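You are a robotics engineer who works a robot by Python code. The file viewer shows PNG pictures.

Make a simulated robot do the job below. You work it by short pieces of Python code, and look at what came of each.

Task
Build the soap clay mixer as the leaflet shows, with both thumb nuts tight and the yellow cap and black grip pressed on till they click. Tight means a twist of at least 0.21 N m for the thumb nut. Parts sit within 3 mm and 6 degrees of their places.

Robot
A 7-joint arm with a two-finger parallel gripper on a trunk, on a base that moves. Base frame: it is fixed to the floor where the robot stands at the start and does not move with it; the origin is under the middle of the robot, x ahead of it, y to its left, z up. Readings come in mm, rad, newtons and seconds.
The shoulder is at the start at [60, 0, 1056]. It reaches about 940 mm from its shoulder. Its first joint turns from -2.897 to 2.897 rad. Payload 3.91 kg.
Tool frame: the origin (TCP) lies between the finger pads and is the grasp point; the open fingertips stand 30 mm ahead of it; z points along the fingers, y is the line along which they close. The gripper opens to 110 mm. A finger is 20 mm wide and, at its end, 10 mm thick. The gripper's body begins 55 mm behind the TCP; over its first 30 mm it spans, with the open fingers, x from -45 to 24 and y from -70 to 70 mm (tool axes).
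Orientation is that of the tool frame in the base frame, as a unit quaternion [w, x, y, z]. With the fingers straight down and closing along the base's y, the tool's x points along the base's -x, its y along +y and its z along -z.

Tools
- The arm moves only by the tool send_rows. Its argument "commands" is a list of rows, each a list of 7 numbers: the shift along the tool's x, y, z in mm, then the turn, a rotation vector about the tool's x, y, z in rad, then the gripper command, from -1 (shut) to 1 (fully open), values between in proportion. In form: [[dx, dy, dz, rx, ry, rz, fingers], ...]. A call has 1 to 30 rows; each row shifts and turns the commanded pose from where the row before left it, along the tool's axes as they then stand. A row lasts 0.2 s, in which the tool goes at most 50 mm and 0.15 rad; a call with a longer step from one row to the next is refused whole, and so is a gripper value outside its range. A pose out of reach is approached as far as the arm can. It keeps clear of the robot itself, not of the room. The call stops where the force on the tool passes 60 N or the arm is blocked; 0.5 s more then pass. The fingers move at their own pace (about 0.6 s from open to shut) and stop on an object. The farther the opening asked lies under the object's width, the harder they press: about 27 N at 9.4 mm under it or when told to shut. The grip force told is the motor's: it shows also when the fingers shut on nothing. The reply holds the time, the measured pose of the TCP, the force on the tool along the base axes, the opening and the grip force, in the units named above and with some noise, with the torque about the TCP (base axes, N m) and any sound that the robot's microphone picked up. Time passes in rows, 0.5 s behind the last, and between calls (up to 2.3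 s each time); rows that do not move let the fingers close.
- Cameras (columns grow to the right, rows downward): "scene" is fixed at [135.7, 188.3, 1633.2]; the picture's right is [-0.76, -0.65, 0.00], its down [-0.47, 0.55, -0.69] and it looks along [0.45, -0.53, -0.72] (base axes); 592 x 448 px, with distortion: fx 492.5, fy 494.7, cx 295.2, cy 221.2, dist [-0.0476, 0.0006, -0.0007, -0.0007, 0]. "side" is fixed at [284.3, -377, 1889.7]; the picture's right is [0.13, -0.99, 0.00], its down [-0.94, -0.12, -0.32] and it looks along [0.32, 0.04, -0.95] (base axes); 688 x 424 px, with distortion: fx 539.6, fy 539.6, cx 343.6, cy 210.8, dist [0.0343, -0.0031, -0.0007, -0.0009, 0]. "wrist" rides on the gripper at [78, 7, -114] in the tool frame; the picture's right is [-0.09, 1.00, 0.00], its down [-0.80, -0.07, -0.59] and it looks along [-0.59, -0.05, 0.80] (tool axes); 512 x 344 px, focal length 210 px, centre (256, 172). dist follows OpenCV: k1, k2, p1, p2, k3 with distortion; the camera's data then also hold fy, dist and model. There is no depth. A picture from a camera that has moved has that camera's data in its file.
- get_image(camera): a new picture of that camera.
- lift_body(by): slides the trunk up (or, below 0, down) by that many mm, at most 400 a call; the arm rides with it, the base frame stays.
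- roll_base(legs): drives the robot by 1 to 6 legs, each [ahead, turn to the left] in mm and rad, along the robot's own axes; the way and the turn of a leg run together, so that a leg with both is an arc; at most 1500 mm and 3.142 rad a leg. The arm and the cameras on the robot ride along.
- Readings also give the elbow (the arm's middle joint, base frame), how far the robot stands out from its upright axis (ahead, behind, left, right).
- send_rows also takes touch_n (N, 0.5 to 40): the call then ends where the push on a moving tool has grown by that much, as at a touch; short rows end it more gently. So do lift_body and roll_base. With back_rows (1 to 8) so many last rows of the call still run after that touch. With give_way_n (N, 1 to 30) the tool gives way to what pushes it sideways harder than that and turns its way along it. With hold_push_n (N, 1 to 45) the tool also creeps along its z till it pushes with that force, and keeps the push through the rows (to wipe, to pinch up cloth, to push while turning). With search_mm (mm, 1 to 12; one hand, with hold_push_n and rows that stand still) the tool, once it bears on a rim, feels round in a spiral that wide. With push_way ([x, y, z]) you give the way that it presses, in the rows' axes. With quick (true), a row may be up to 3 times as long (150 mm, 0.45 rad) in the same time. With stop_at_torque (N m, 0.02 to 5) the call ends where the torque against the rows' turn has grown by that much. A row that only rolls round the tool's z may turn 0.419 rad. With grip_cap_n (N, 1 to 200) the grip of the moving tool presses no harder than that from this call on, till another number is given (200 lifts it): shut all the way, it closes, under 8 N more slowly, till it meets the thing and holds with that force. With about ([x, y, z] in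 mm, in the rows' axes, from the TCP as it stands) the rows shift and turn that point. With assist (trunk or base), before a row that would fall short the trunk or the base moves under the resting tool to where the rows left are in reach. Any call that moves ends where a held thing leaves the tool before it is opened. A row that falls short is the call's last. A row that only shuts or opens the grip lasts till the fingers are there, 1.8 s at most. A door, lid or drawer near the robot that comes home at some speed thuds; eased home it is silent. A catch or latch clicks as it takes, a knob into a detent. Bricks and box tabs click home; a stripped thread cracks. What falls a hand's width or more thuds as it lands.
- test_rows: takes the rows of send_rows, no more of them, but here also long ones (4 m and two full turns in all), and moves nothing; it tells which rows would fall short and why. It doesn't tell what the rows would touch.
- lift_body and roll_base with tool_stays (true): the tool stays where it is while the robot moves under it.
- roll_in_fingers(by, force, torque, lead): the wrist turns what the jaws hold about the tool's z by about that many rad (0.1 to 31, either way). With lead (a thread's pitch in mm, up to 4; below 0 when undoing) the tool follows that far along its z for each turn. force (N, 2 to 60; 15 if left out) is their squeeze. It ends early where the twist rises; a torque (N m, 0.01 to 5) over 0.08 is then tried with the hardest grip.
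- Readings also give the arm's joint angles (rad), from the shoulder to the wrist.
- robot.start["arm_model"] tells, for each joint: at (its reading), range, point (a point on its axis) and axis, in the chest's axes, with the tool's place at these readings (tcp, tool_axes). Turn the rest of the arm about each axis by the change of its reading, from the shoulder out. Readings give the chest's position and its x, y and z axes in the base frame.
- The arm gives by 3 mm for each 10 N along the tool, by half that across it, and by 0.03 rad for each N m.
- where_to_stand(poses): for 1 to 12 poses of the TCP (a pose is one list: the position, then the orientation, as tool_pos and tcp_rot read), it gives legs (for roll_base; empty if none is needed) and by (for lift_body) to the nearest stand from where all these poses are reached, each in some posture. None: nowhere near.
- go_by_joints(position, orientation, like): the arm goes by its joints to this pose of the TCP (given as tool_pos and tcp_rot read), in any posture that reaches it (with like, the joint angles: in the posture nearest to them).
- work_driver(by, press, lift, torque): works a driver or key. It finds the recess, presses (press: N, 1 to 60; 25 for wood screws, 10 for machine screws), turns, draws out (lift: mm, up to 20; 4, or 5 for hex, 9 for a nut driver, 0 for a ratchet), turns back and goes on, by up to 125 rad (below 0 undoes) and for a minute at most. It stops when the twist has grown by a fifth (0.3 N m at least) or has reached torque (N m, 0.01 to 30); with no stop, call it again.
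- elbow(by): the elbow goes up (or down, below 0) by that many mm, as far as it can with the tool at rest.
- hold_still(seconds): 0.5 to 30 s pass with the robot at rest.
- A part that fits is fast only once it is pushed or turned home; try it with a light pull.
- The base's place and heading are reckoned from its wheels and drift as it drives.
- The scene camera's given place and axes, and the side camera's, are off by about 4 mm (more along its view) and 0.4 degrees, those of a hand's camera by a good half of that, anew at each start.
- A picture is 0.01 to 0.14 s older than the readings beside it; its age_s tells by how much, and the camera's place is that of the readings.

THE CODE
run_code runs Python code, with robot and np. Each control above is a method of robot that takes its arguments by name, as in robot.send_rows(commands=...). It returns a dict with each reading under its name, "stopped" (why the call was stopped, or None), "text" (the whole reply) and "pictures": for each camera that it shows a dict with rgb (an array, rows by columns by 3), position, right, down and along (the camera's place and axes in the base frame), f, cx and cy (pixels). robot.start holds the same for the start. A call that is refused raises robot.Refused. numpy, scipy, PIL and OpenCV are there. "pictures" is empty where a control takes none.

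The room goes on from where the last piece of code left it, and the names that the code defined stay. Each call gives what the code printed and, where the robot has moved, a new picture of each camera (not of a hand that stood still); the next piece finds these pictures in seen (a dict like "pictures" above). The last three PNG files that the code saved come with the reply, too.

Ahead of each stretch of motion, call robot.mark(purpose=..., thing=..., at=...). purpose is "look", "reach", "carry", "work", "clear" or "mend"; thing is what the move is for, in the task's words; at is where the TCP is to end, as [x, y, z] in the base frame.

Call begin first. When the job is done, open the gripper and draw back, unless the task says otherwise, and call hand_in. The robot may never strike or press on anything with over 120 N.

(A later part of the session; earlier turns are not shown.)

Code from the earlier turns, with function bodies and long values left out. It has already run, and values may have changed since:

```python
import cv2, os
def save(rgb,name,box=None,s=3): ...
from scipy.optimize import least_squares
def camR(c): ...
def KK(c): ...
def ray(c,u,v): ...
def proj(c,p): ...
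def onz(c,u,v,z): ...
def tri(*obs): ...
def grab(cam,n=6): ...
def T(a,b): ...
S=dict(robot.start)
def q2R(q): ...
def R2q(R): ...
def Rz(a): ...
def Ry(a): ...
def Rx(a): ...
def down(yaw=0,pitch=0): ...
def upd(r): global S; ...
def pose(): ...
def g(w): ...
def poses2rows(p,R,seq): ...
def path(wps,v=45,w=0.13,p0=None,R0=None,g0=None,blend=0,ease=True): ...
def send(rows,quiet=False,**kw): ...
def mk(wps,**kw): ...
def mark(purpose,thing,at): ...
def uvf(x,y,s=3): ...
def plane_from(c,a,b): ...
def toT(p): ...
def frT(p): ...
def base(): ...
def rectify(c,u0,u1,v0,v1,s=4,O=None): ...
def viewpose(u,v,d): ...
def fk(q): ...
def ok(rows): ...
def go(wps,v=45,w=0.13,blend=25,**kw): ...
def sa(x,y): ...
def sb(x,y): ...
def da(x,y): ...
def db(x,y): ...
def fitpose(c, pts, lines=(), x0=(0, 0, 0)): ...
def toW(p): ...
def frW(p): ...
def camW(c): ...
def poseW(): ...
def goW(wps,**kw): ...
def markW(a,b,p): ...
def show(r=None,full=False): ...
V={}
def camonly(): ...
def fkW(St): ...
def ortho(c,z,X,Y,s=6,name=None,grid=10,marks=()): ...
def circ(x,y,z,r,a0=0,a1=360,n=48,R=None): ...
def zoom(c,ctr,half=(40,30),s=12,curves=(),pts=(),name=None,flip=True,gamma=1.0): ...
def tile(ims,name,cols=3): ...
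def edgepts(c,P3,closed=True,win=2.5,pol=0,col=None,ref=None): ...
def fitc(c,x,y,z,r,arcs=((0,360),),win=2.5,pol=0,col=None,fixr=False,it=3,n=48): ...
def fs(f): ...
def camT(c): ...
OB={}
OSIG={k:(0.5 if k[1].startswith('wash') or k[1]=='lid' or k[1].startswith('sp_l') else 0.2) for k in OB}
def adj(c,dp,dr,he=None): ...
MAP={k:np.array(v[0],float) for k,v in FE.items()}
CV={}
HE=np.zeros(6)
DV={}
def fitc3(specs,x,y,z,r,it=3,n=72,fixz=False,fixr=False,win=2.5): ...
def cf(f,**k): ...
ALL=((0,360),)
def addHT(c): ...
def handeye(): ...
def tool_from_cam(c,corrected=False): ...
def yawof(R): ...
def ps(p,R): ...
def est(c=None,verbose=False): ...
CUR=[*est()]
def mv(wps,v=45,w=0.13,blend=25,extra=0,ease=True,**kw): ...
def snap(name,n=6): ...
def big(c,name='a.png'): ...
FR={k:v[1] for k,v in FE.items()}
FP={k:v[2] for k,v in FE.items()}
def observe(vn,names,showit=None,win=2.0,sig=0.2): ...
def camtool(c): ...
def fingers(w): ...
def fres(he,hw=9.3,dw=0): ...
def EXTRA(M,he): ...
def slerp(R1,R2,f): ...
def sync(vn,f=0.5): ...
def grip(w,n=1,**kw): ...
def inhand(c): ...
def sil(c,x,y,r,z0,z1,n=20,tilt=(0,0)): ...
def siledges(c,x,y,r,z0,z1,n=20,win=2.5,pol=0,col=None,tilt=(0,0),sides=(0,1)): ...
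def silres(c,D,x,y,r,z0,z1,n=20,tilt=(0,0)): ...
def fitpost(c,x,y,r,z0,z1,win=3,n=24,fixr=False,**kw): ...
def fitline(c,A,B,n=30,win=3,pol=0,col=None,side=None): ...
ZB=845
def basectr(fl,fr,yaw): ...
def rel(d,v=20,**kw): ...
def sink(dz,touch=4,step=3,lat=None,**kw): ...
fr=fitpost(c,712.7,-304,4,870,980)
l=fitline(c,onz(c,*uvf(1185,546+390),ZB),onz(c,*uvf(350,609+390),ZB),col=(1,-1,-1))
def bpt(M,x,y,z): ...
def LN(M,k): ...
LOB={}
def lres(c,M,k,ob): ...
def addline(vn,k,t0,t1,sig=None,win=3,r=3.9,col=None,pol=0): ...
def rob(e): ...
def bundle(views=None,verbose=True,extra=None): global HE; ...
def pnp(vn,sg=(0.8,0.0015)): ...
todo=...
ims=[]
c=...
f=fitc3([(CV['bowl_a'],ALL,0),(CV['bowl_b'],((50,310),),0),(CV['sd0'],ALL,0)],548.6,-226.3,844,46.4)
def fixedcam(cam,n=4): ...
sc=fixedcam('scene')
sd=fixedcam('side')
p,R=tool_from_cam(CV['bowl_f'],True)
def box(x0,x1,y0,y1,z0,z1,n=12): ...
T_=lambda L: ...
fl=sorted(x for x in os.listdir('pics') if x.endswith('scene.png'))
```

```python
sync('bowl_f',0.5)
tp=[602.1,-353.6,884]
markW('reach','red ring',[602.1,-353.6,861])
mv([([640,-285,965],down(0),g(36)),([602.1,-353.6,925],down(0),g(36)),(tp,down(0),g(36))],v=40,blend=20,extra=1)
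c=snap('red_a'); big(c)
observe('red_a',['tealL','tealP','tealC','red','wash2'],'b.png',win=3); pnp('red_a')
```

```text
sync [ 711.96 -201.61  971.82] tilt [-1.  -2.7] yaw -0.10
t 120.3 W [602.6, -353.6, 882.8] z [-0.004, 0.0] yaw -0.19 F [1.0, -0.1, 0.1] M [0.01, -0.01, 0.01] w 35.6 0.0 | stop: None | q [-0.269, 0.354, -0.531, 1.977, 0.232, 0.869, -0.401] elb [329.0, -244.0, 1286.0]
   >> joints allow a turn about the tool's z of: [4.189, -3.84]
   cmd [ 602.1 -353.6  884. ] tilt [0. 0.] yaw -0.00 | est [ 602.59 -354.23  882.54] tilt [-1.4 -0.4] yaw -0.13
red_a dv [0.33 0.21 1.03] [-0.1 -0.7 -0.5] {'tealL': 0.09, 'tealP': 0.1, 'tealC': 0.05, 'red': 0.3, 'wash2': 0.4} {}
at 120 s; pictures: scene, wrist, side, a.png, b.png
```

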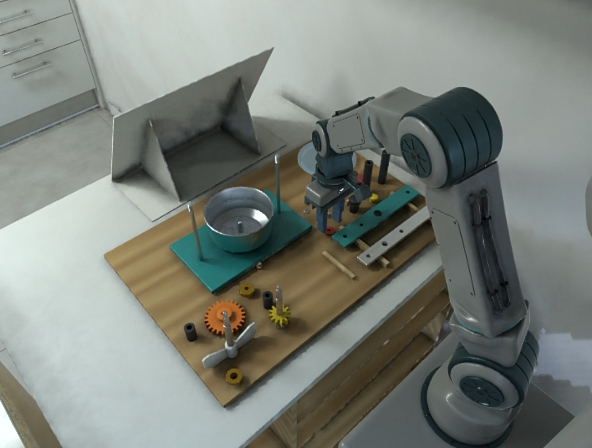

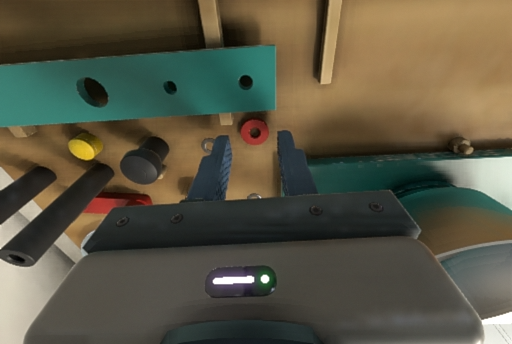

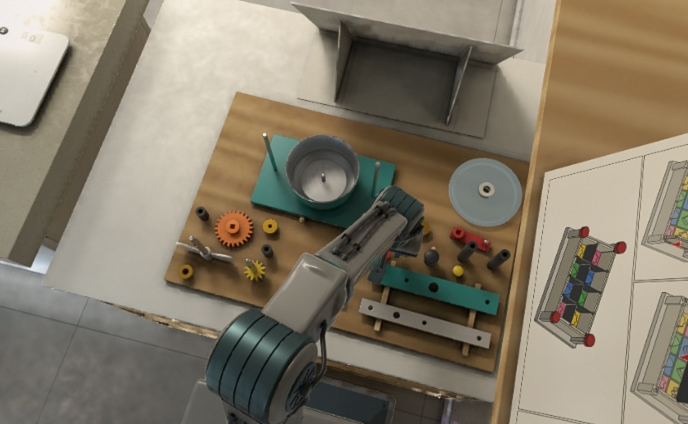

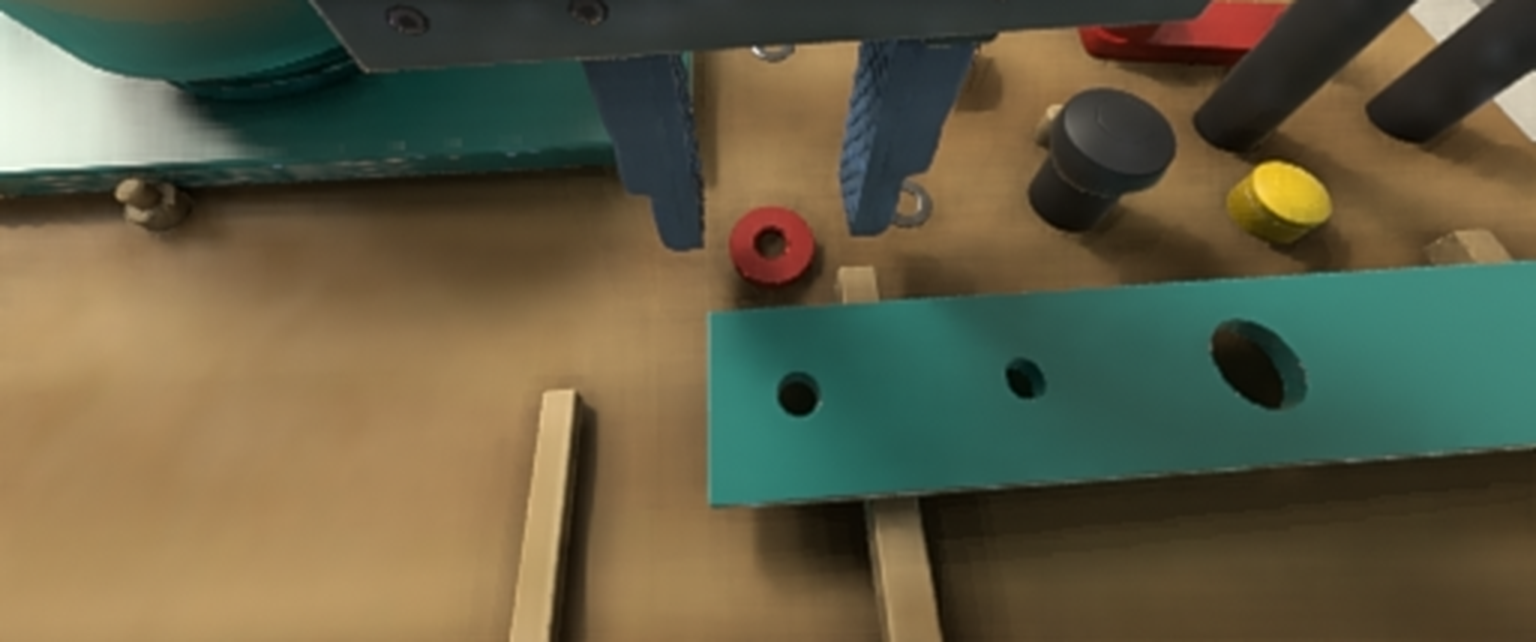

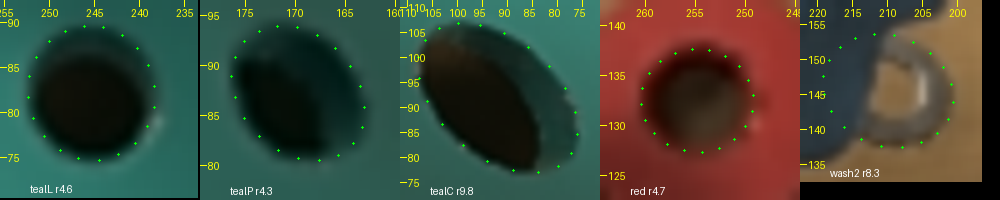

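```python
OB.pop(('red_a','wash2')); c=pnp('red_a')
fo=fitc(c,*MAP['red'],11.5,arcs=((-100,100),),col=(-1,1,1)); fi=fitc(c,*MAP['red'],4.6,col=(1,-.3,-.3)); print(fs(fo),fs(fi))
print('rest end',onz(c,*uvf(857,267+390),842.7))
sync('red_a')
if onz(c,*uvf(857,267+390),842.7)[0]<589:
    mv([([fi['x'],fi['y'],861],down(0),g(32))],v=12,extra=1)
    if abs(S['ft_force'][2])<3:
        grip(0)
c=snap('red_b'); zoom(c,(256,140),(50,40),10,name='a.png')
```

```text
red_a dv [0.32 0.21 1.05] [-0.  -0.8 -0.4] {'tealL': 0.09, 'tealP': 0.1, 'tealC': 0.05, 'red': 0.28} {}
x 601.32 y -354.05 z 835.5 r 12.12 rms 0.10 n 26 x 601.81 y -353.65 z 835.5 r 4.66 rms 0.16 n 48
rest end [ 589.501 -375.333  842.7  ]
sync [ 602.87 -354.29  883.01] tilt [-0.2 -1.1] yaw -0.10
at 120 s; pictures: a.png
```

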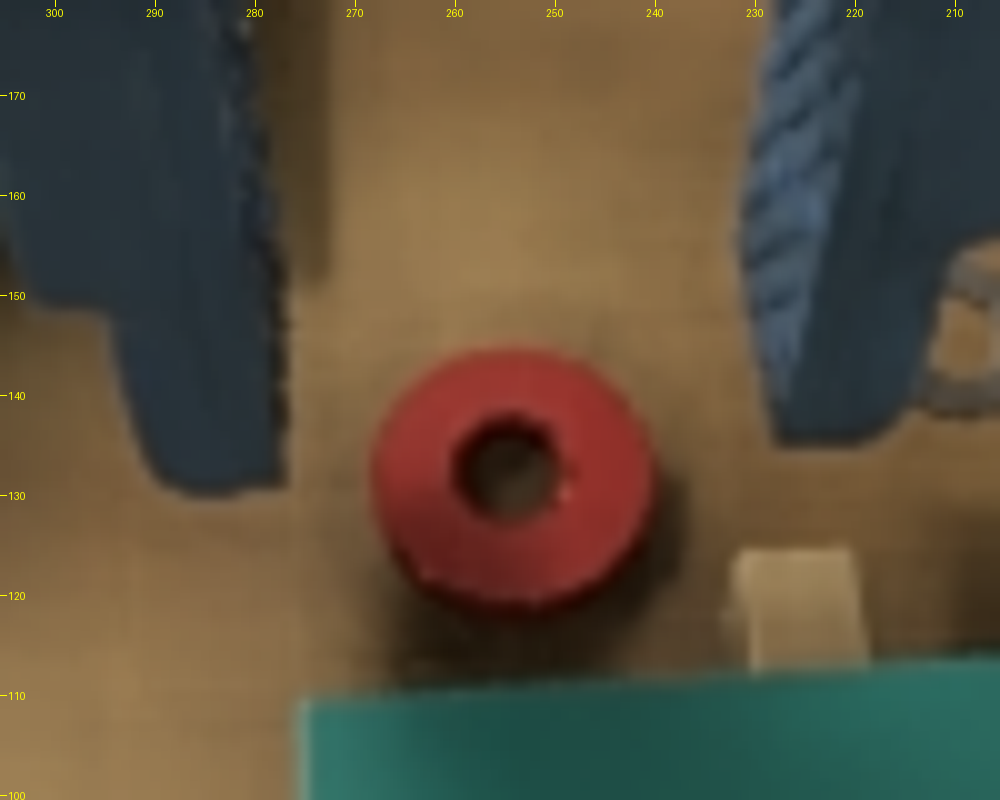

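```python
mv([([603.5,-353.8,876],down(0),g(34)),([603.5,-353.8,861],down(0),g(34))],v=5,blend=3,extra=1,touch_n=3)
print(S['text'])
if not S['stopped'] and abs(S['ft_force'][2])<2.5: grip(0)
c=snap('red_b'); zoom(c,(256,140),(50,40),10,name='a.png')
```

```text
t 121.9 W [603.1, -352.6, 862.3] z [0.0, 0.0] yaw 0.04 F [-0.5, 0.2, 2.7] M [-0.0, -0.01, -0.04] w 33.6 0.1 | stop: None | q [-0.253, 0.389, -0.511, 1.998, 0.257, 0.817, -0.422] elb [344.0, -247.0, 1279.0]
   >> joints allow a turn about the tool's z of: [4.189, -3.84]
   cmd [ 603.5 -353.8  861. ] tilt [0. 0.] yaw -0.00 | est [ 603.02 -352.94  862.41] tilt [-0.  -0.8] yaw 0.08
t: 121.9
tool_pos: [890.2, -401.9, 862.3]
tcp_rot: [0.0, -0.028, 1.0, 0.0]
ft_force: [-0.5, 0.2, 2.7]
moment: [0.0, -0.01, -0.04]
grip_width: 33.6
grip_force: 0.1
joint angles: [-0.253, 0.389, -0.511, 1.998, 0.257, 0.817, -0.422]
elbow: [625.9, -310.6, 1279.4]
joints allow a turn about the tool's z of: [4.189, -3.84]
trunk travel left (down, up): [-386.0, 224.0]
robot x, y, heading: [388.5, -346.1, 0.038]
stands out: [552.0, 250.0, 258.0, 258.0]
chest position: [392.7, -345.8, 940.5]
chest axes: [[0.9993, 0.0376, 0.0001], [-0.0376, 0.9993, -0.0001], [-0.0001, 0.0001, 1.0]]
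at 122 s; pictures: scene, wrist, side, a.png
```

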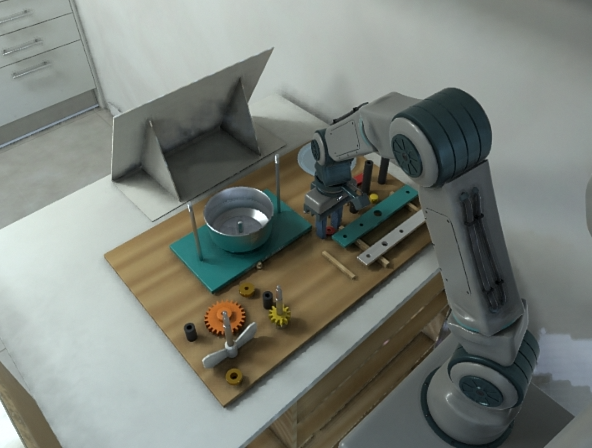

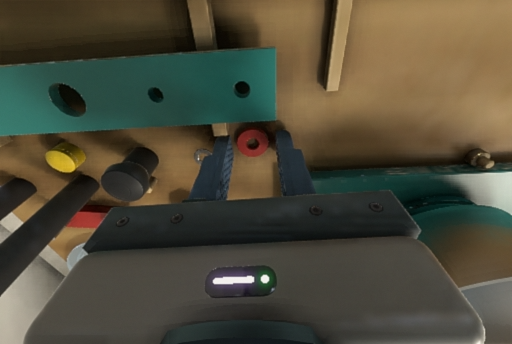

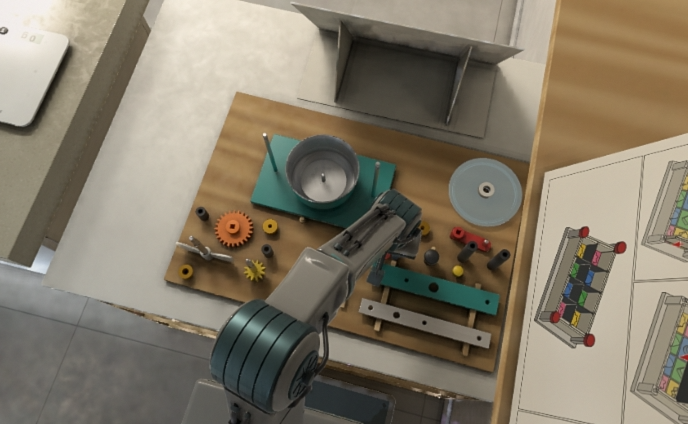

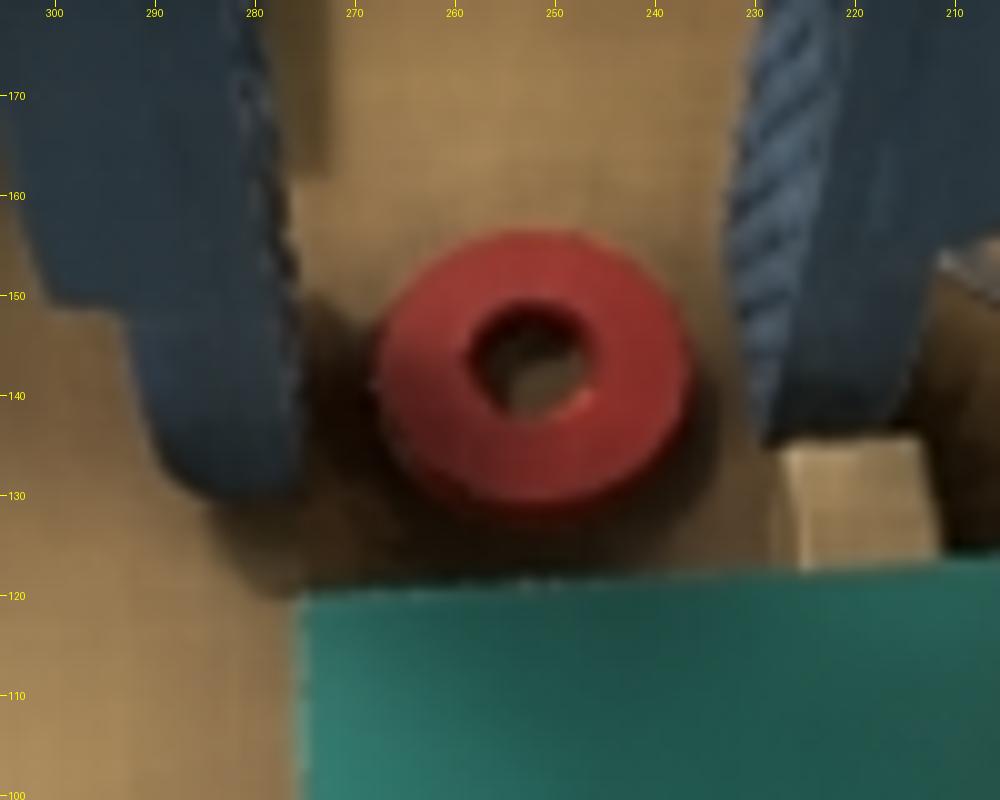

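```python
observe('red_b',['tealL','tealP','tealC','red'],win=3); c=pnp('red_b'); print(ps(*tool_from_cam(c,True)))
fi=fitc(c,*MAP['red'],4.6,col=(1,-.3,-.3)); print(fs(fi))
mv([(CUR[0]+[0,-0.8,2.3],CUR[1],g(28))],v=5)
grip(0)
markW('carry','red ring',[715.1,-198.8,890])
c=snap('red_c'); ch=inhand(V['red_c'])
for z in(-26,-27.5): print(fs(fitc(ch,-1.5,0,z,4.6,col=(1,-.3,-.3))))
zoom(c,(256,140),(50,40),10,name='a.png')
```

```text
red_b dv [ 1.01  0.33 -0.46] [ 0.6 -0.2 -0.4] {'tealL': 0.3, 'tealP': 0.18, 'tealC': 0.17, 'red': 0.23} {}
[ 603.86 -352.69  862.54] tilt [ 0.1 -1.4] yaw 0.11
x 602.12 y -353.73 z 835.5 r 4.75 rms 0.15 n 48
t 122.6 W [602.8, -353.1, 861.9] z [0.0, 0.0] yaw 0.04 F [0.1, -0.0, -0.8] M [0.05, 0.03, 0.0] w 27.6 0.1 | stop: None | q [-0.253, 0.386, -0.511, 1.998, 0.255, 0.82, -0.422] elb [343.0, -245.0, 1282.0]
   >> joints allow a turn about the tool's z of: [4.189, -3.84]
   cmd [ 603.5 -354.6  863.3] tilt [0. 0.] yaw -0.00 | est [ 602.77 -353.31  862.6 ] tilt [-0.3 -0.4] yaw 0.07
t 123.2 W [602.1, -353.3, 864.4] z [0.0, 0.0] yaw 0.04 F [0.7, 0.1, -0.4] M [-0.01, 0.01, -0.03] w 22.9 26.9 | stop: None | q [-0.253, 0.384, -0.513, 1.998, 0.253, 0.822, -0.421] elb [344.0, -247.0, 1279.0]
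   >> mean force: [-0.03, 0.02, 0.47] / joints allow a turn about the tool's z of: [4.189, -3.84]
x -1.16 y -0.00 z -26.0 r 4.83 rms 0.29 n 47
x -0.32 y -0.11 z -27.5 r 4.89 rms 0.28 n 47
at 123 s; pictures: scene, wrist, side, a.png
```

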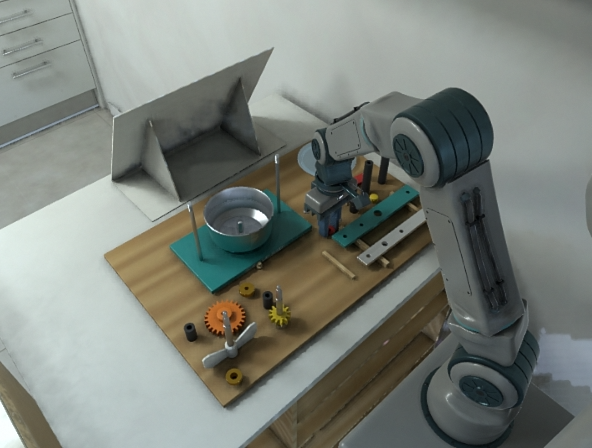

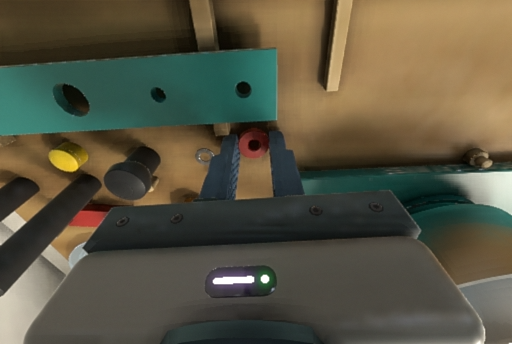

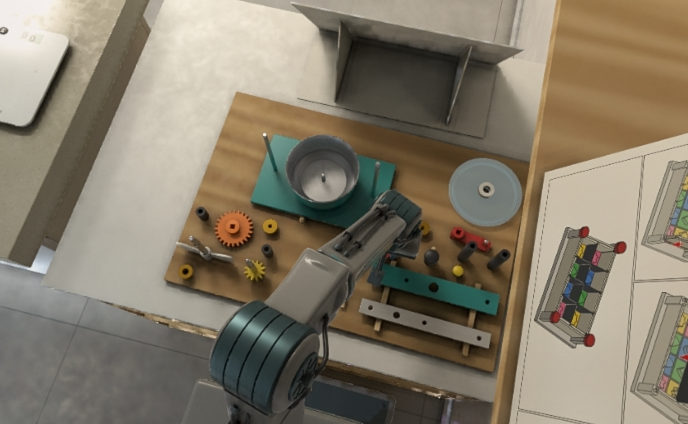

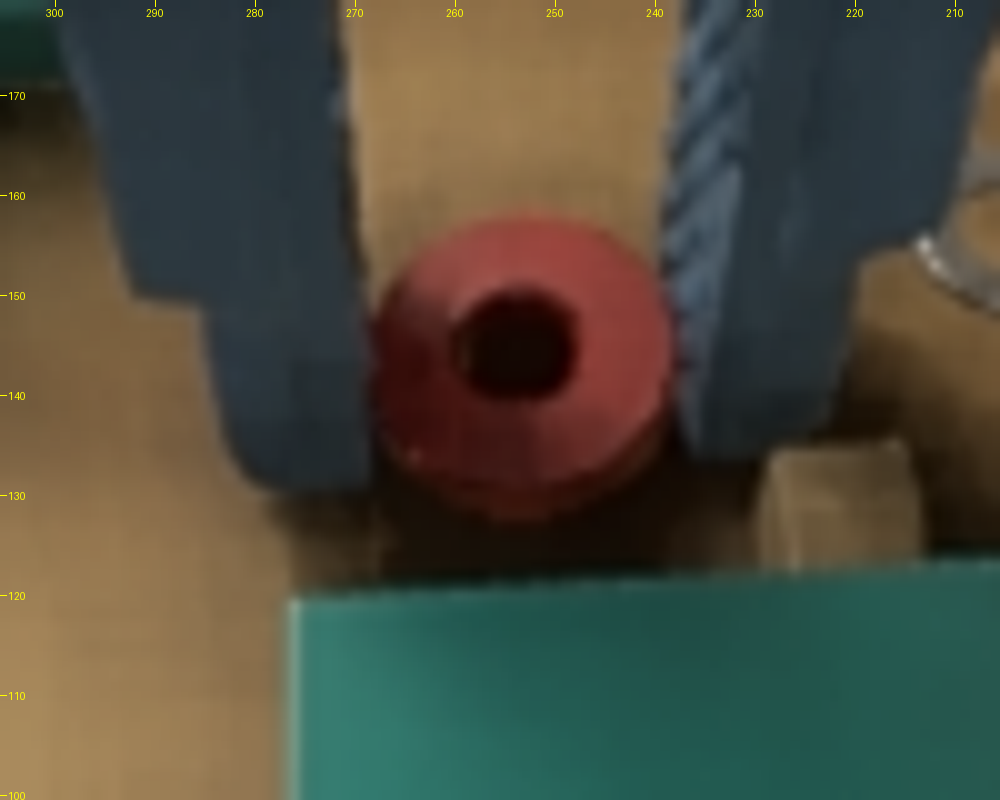

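```python
mv([([603,-353.5,935],down(0)),([650,-262,975],down(0)),([716,-198.8,975],down(0)),([716,-198.8,925],down(0))],v=40,blend=20,extra=1)
c=snap('red_d'); ch=inhand(V['red_d'])
def fittilt(c,x,y,z,r,arcs=ALL,col=None,pol=0,free=(0,1,2,4),tx=0,ty=0,win=2.5,n=48):
    P_=np.array([x,y,z,tx,ty,r],float); free=list(free)
    def cv(p,a0,a1,nn): return circ(p[0],p[1],p[2],p[5],a0,a1,nn,R=Rx(p[3])@Ry(p[4]))
    for k in range(3):
        D=[]
        for a0,a1 in arcs:
            nn=max(5,int(n*(a1-a0)/360)); D.append(((a0,a1,nn),*edgepts(c,cv(P_,a0,a1,nn),closed=a1-a0>=360,win=win if k==0 else 1.5,pol=pol,col=col,ref=proj(c,P_[:3])[0])))
        def f(q):
            p=P_.copy(); p[free]=q
            return np.concatenate([((proj(c,cv(p,*a))-e)*nr).sum(1)[gd] for a,e,nr,st,gd in D])
        s=least_squares(f,P_[free],loss='cauchy',f_scale=.25); P_[free]=s.x
    return P_,float(np.median(np.abs(s.fun))*1.48),cv(P_,0,360,48)
P1,e,cv1=fittilt(ch,-1,0,-26,12,arcs=((-70,70),(110,250)),col=(-1,.5,.5)); print(P1,e)
P2,e,cv2_=fittilt(ch,-1,0,-26,4.7,col=(1,-.3,-.3),free=(0,1,4,5)); print(P2,e)
tile([zoom(ch,(256,140),(40,40),10,[cv1,cv2_]),zoom(ch,(256,140),(40,40),10,gamma=.6)],'a.png'); big(c,'b.png')
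```

```text
t 125.7 W [714.5, -197.4, 925.3] z [0.0, 0.0] yaw 0.04 F [0.1, -0.2, -0.1] M [0.04, 0.02, 0.0] w 22.9 26.7 | stop: None | q [-0.457, 0.552, -0.447, 1.518, 0.253, 1.129, -0.061] elb [382.0, -189.0, 1248.0]
   >> joints allow a turn about the tool's z of: [3.665, -3.84]
   cmd [ 716.  -198.8  925. ] tilt [0. 0.] yaw -0.00 | est [ 715.09 -197.25  925.15] tilt [ 0.4 -0.5] yaw 0.12
[  2.307  -0.729 -33.054   0.    -10.192  12.   ] 0.3134367525613914
[ -0.786  -0.148 -26.      0.      9.538   4.977] 0.2683879816331366
at 126 s; pictures: scene, wrist, side, a.png, b.png
```

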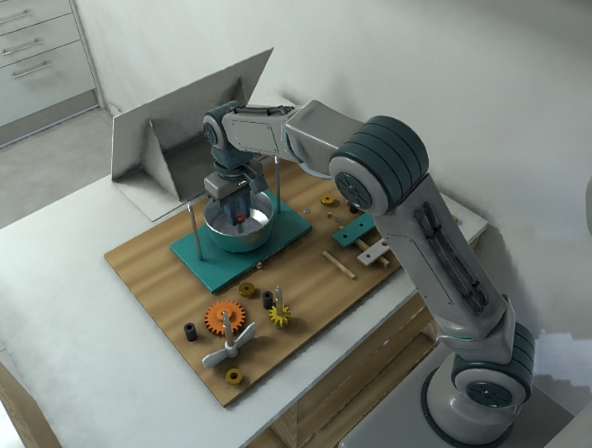

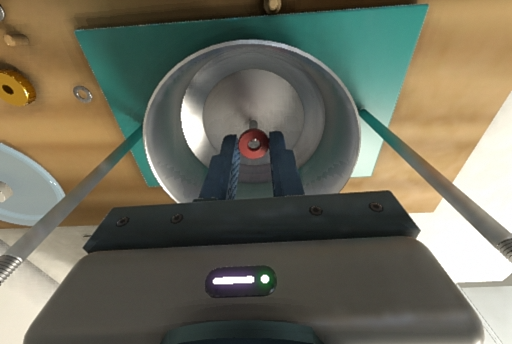

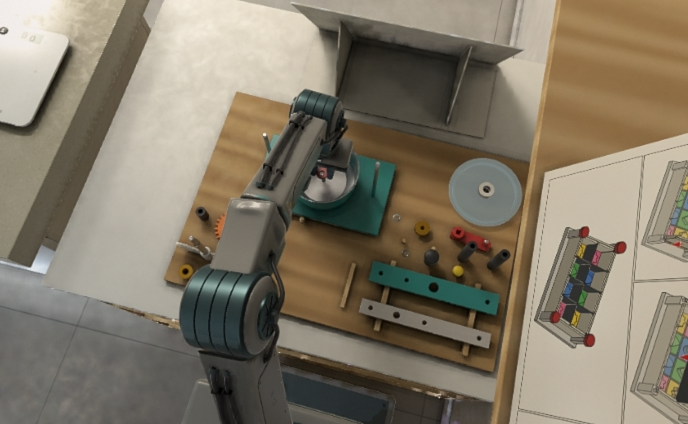

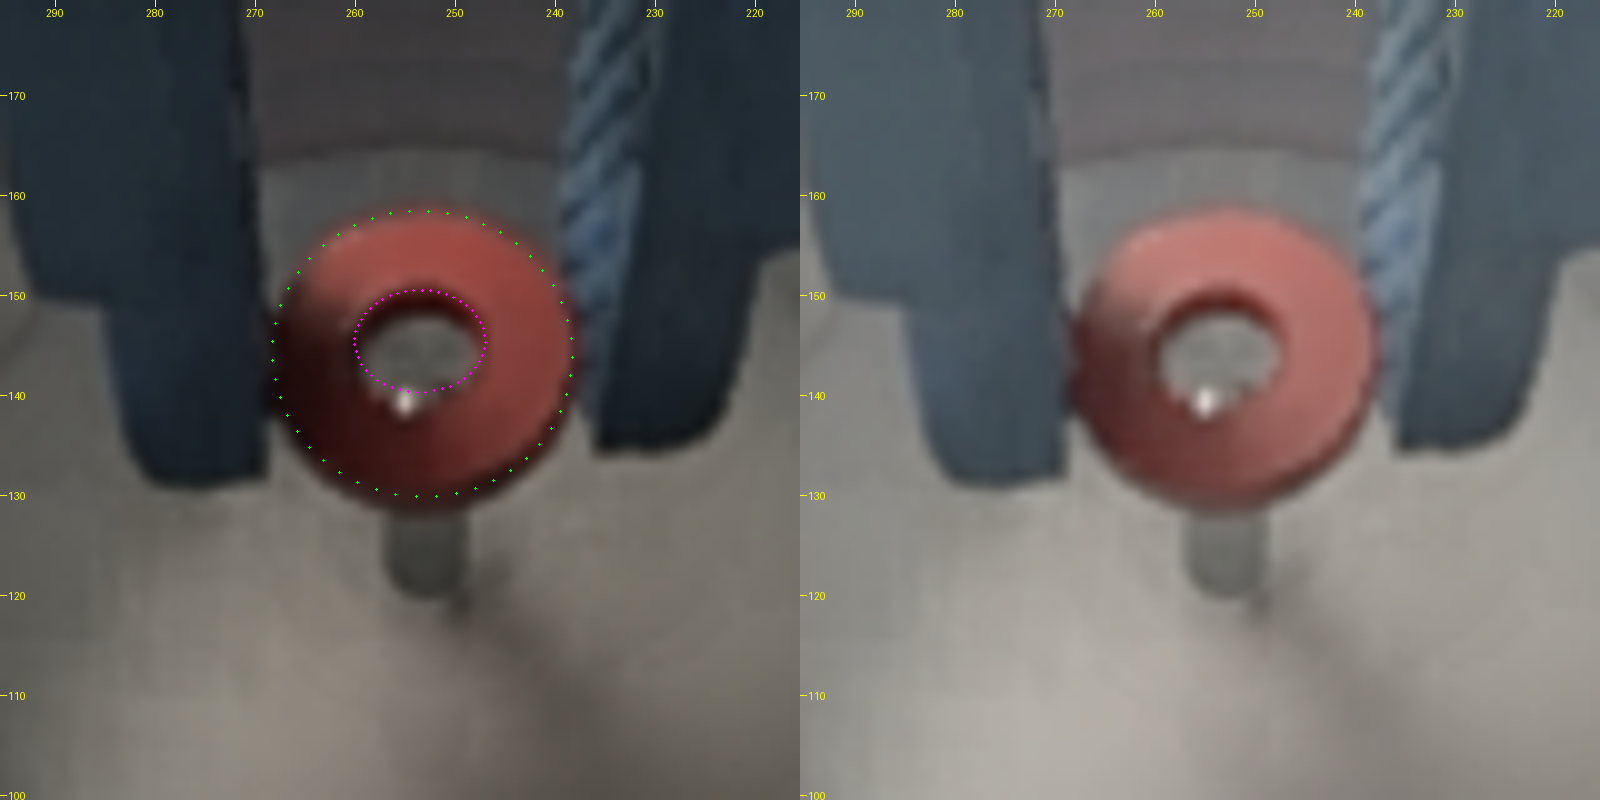

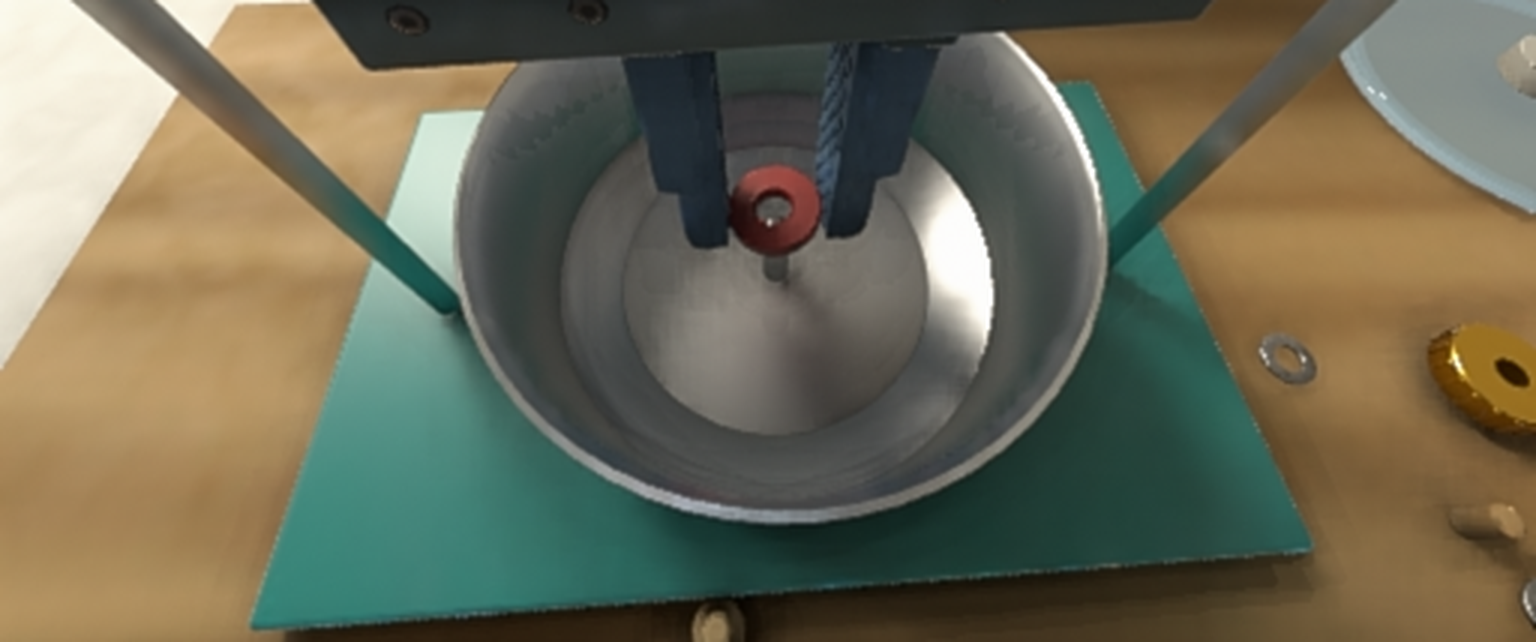

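```python
def locbase(vn,L,pts=()):
    for it in range(2):
        cvs=[addline(vn,*a) for a in L]
        if pts: observe(vn,pts,win=3)
        if it==0:
            import io,contextlib
            with contextlib.redirect_stdout(io.StringIO()): pnp(vn)
    c=pnp(vn); print('tool',ps(*tool_from_cam(c,True))); return c,cvs
c,cvs=locbase('red_d',[('pL',865,960),('pR',870,960),('eN',.02,.97),('eR',.03,.5),('eL',.03,.5)])
p,R=tool_from_cam(c,True)
f=fitc(c,715,-198.8,857,46.5,arcs=((50,310),),win=3); print('floor',fs(f))
print('ring',onz(c,253.2,143.4,p[2]-30.5),onz(c,253.3,145.2,p[2]-28))
zoom(c,(256,135),(30,30),14,[circ(715.1,-198.8,857,4),circ(715.1,-198.8,886,2.5),circ(715.1,-198.8,882,4)],name='a.png')
```

```text
red_d dv [-0.09 -0.31  0.06] [ 0.4  0.1 -0.6] {} {'pL': 0.06, 'pR': 0.06, 'eN': 0.13, 'eR': 0.01, 'eL': 0.11}
tool [ 715.29 -197.03  925.18] tilt [ 0.8 -0.7] yaw 0.12
floor x 715.32 y -198.49 z 857.0 r 46.76 rms 0.28 n 33
ring [ 715.175 -197.555  894.683] [ 715.38  -197.462  897.183]
at 126 s; pictures: a.png
```

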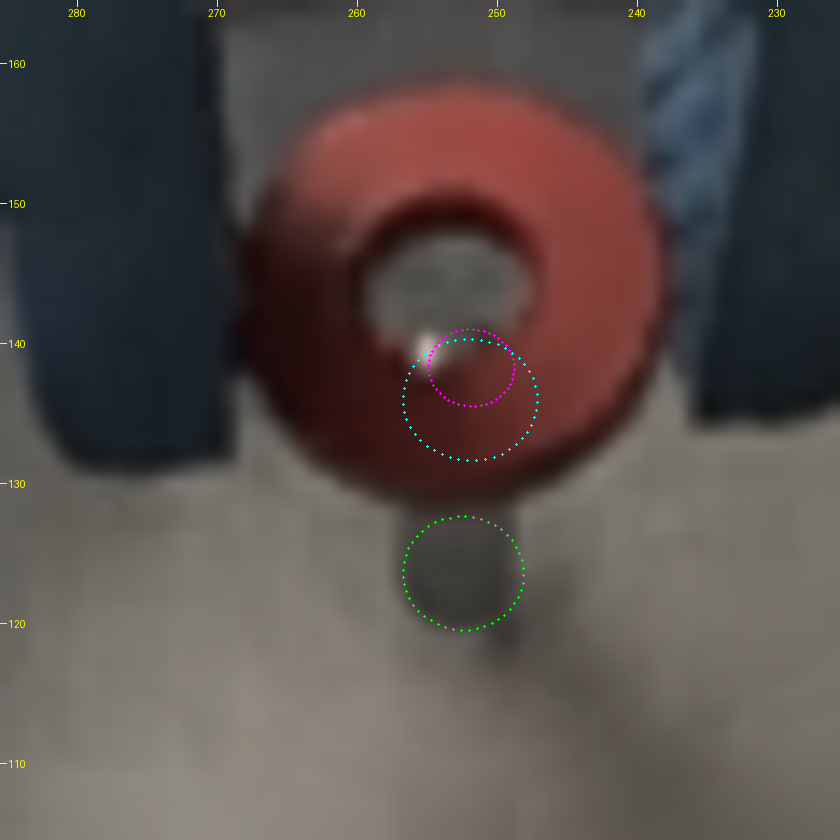

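```python
sync('red_d')
sink(34.3,touch=3,step=3.5,lat=(0,-1.0))
c=snap('red_e'); zoom(c,(256,140),(50,40),10,name='a.png')
```

```text
sync [ 715.29 -197.03  925.18] tilt [ 0.8 -0.7] yaw 0.12
t 127.5 W [714.8, -196.6, 914.3] z [-0.002, 0.0] yaw 0.04 F [0.5, -0.1, 0.4] M [0.01, -0.02, -0.02] w 23.0 27.0 | stop: stopped in row 6: the force on the tool changed by as much as was asked; the commanded pose now lies on the row's line, as far along as the tool got | q [-0.454, 0.562, -0.442, 1.534, 0.258, 1.105, -0.065] elb [387.0, -186.0, 1244.0]
   >> joints allow a turn about the tool's z of: [3.665, -3.84] / stopped in row 6: the force on the tool changed by as much as was asked; the commanded pose now lies on the row's line, as far along as the tool got
   cmd [ 715.29 -198.03  890.88] tilt [ 0.4 -0.3] yaw 0.06 | est [ 714.88 -197.53  914.3 ] tilt [-1.4 -0.7] yaw 0.08
at 128 s; pictures: scene, wrist, side, a.png
```

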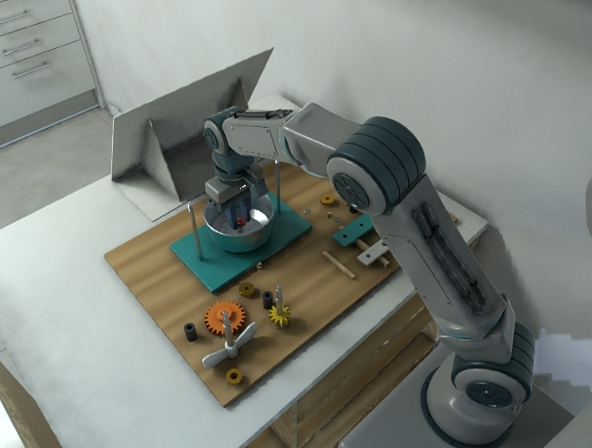

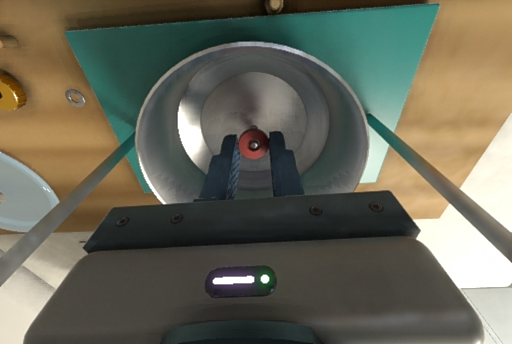

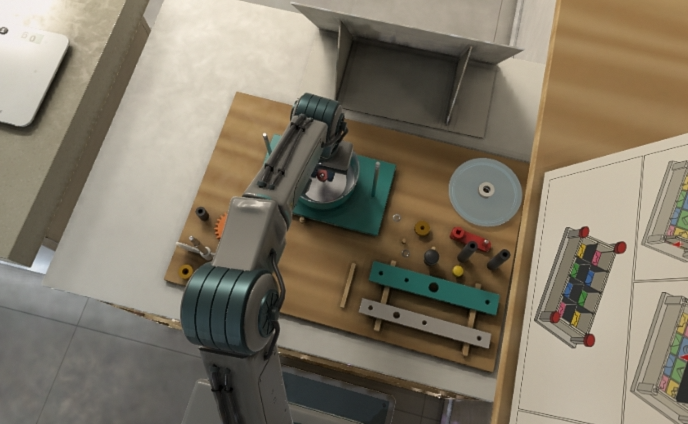

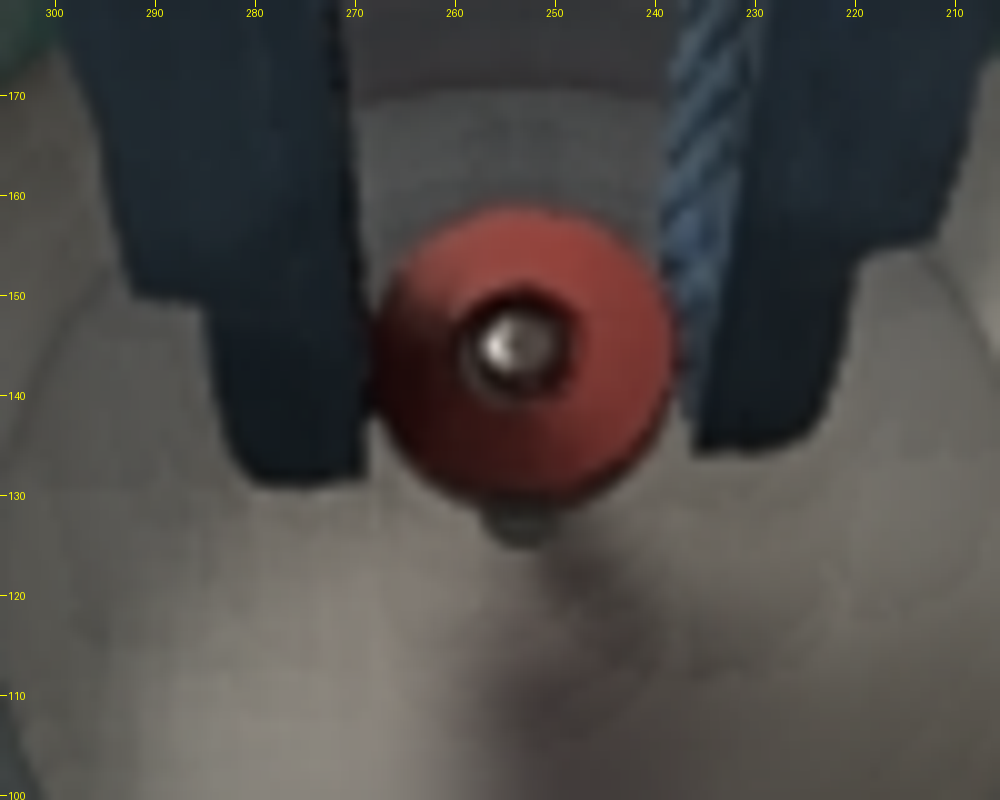

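```python
sink(23.5,touch=7,step=3,lat=(0,-0.4))
c=snap('red_f'); zoom(c,(256,140),(50,40),10,name='a.png')
```

```text
t 128.9 W [714.5, -198.4, 912.3] z [-0.002, 0.0] yaw 0.04 F [0.4, 0.2, 0.3] M [-0.04, 0.01, -0.01] w 23.2 27.3 | stop: stopped in row 5: the force on the tool changed by as much as was asked; the commanded pose now lies on the row's line, as far along as the tool got | q [-0.449, 0.564, -0.438, 1.536, 0.257, 1.101, -0.066] elb [386.0, -186.0, 1242.0]
   >> joints allow a turn about the tool's z of: [3.665, -3.84] / stopped in row 5: the force on the tool changed by as much as was asked; the commanded pose now lies on the row's line, as far along as the tool got
   cmd [ 714.88 -197.93  890.8 ] tilt [-1.4 -0.7] yaw 0.08 | est [ 715.   -199.08  912.44] tilt [-2.2 -1. ] yaw 0.08
at 129 s; pictures: scene, wrist, side, a.png
```

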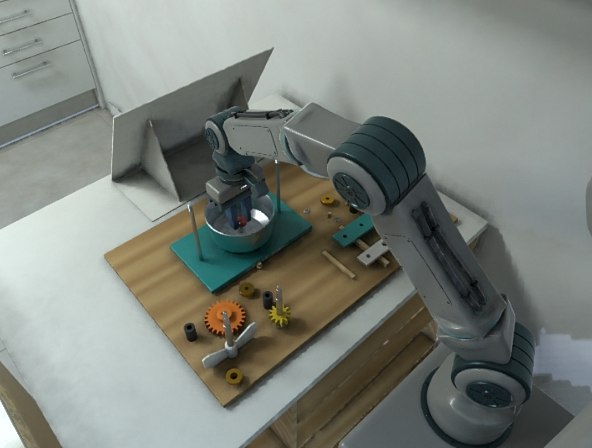

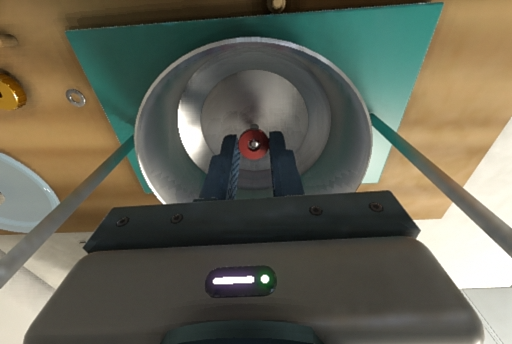

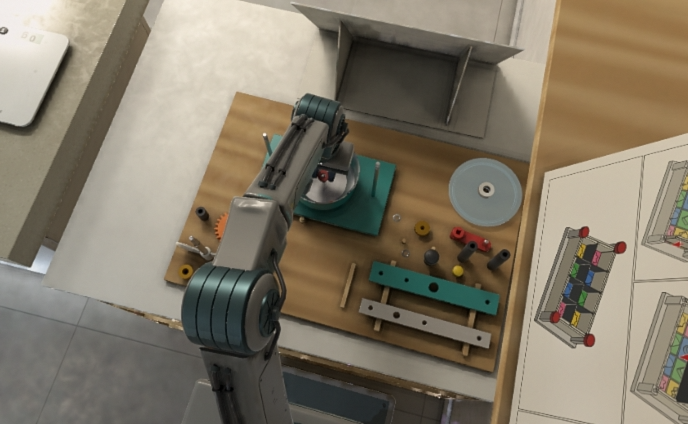

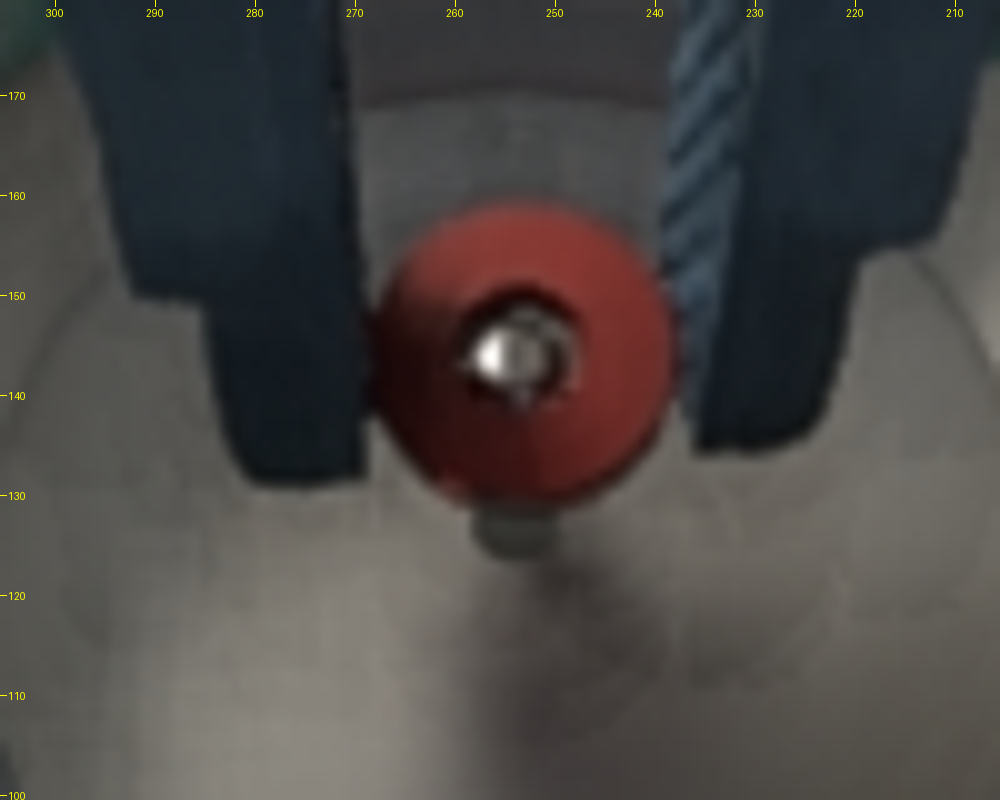

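```python
markW('clear','red ring',CUR[0])
grip(29,2)
c=snap('red_g'); zoom(c,(256,130),(50,40),10,name='a.png')
```

```text
t 129.7 W [714.3, -198.2, 912.4] z [-0.002, 0.0] yaw 0.04 F [0.8, -0.3, -0.4] M [-0.01, -0.01, 0.0] w 28.8 0.1 | stop: None | q [-0.45, 0.564, -0.438, 1.534, 0.257, 1.101, -0.066] elb [386.0, -186.0, 1242.0]
   >> mean force: [-0.24, -0.13, 0.26] / joints allow a turn about the tool's z of: [3.665, -3.84]
at 130 s; pictures: scene, wrist, side, a.png
```

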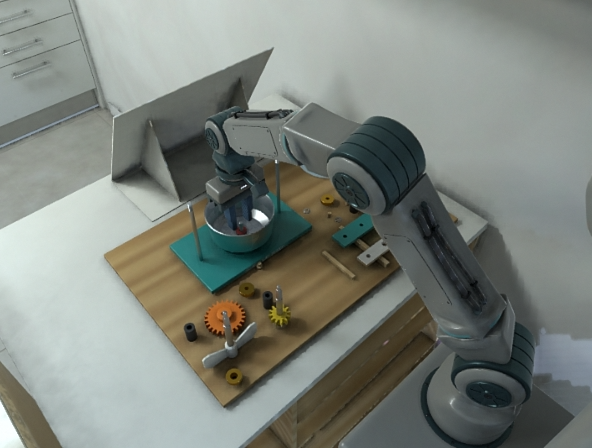

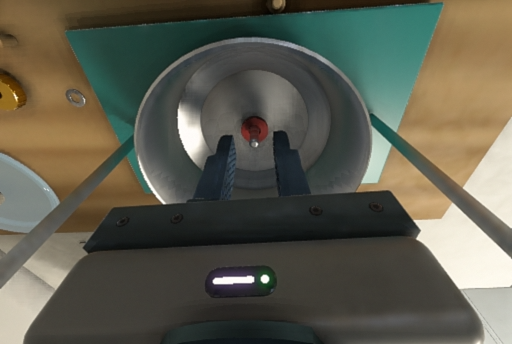

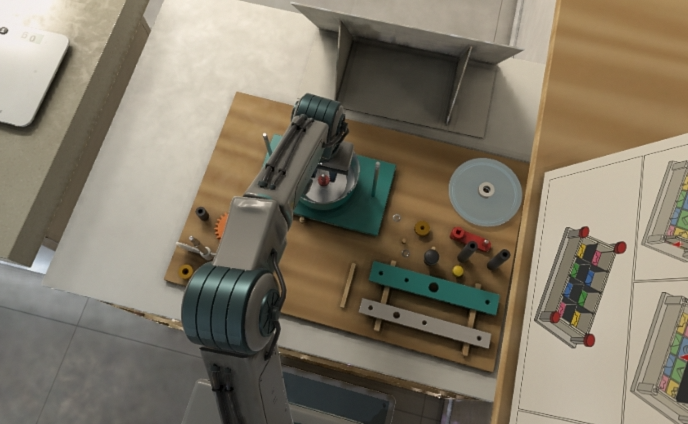

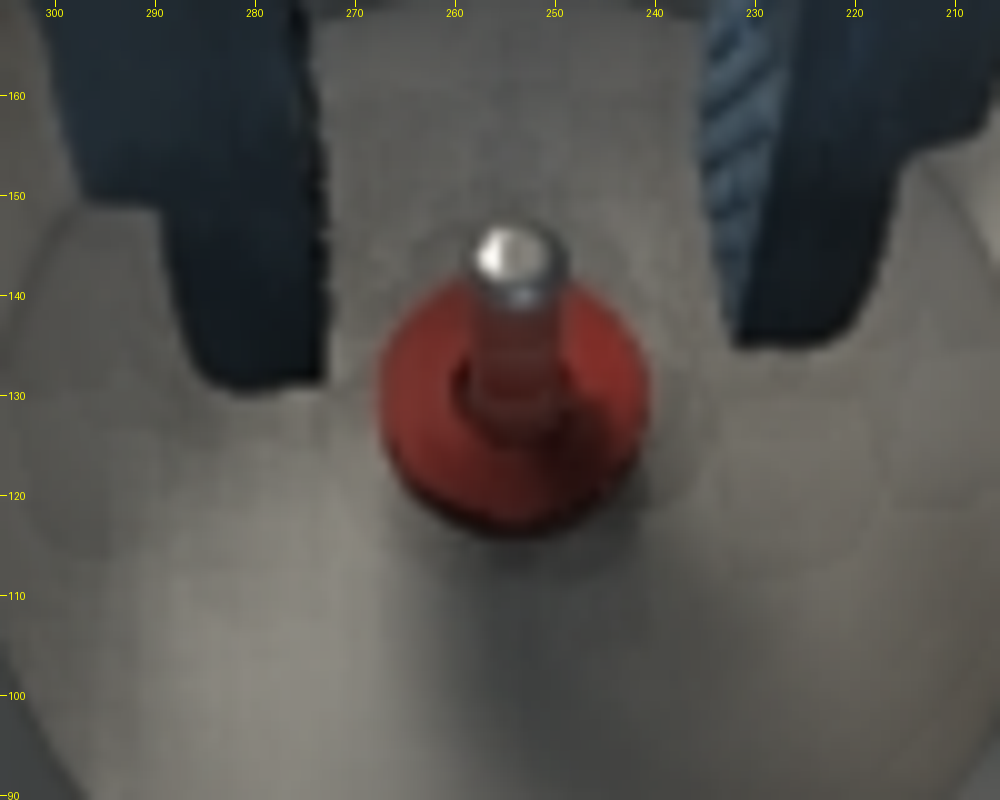

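```python
c,cvs=locbase('red_g',[('pL',870,950),('pR',872,950),('eN',.02,.97),('eR',.03,.5),('eL',.03,.5)])
f=fitc(c,715,-198.8,857,46.5,arcs=((50,310),),win=3); print('floor',fs(f))
f2=fitc(c,715,-198.8,862,12,arcs=((30,150),(210,330)),col=(-1,.5,.5),win=3); print('ring',fs(f2))
print('pin top',onz(c,254.2,144,886),onz(c,254.2,144,884))
sc=fixedcam('scene'); sd=fixedcam('side')
top,e=tri((CV['sc0'],*sa(520,577)),(CV['sd0'],*da(217,335))); print('paddle top',top,e)
PD=top.copy()
def axis(x,y,zs,r=0): return np.array([[x,y,z] for z in zs])
tile([zoom(CV['sc0'],[PD[0],PD[1],895],(40,45),9,[axis(*PD[:2],range(830,971,10))],flip=False),zoom(CV['sd0'],[PD[0],PD[1],895],(40,45),9,[axis(*PD[:2],range(830,971,10))],flip=False),zoom(CV['bowl_a'],(450,45),(60,40),6,[axis(*PD[:2],range(830,971,10))]),zoom(CV['w8'],(485,40),(30,40),10,[axis(*PD[:2],range(830,971,10))])],'a.png',2)
```

```text
red_g dv [ 0.13  0.78 -0.31] [ 1.  -0.7 -0.5] {} {'pL': 0.02, 'pR': 0.05, 'eN': 0.25, 'eR': 0.17, 'eL': 0.34}
tool [ 715.45 -198.55  912.76] tilt [-1.3 -1.3] yaw 0.08
floor x 713.99 y -199.04 z 857.0 r 46.88 rms 0.27 n 31
ring x 713.97 y -198.57 z 862.0 r 11.57 rms 0.15 n 32
pin top [ 713.94  -198.355  886.   ] [ 715.042 -198.474  884.   ]
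paddle top [512.736 -12.576 962.787] [0.1, 0.1]
at 130 s; pictures: a.png
```

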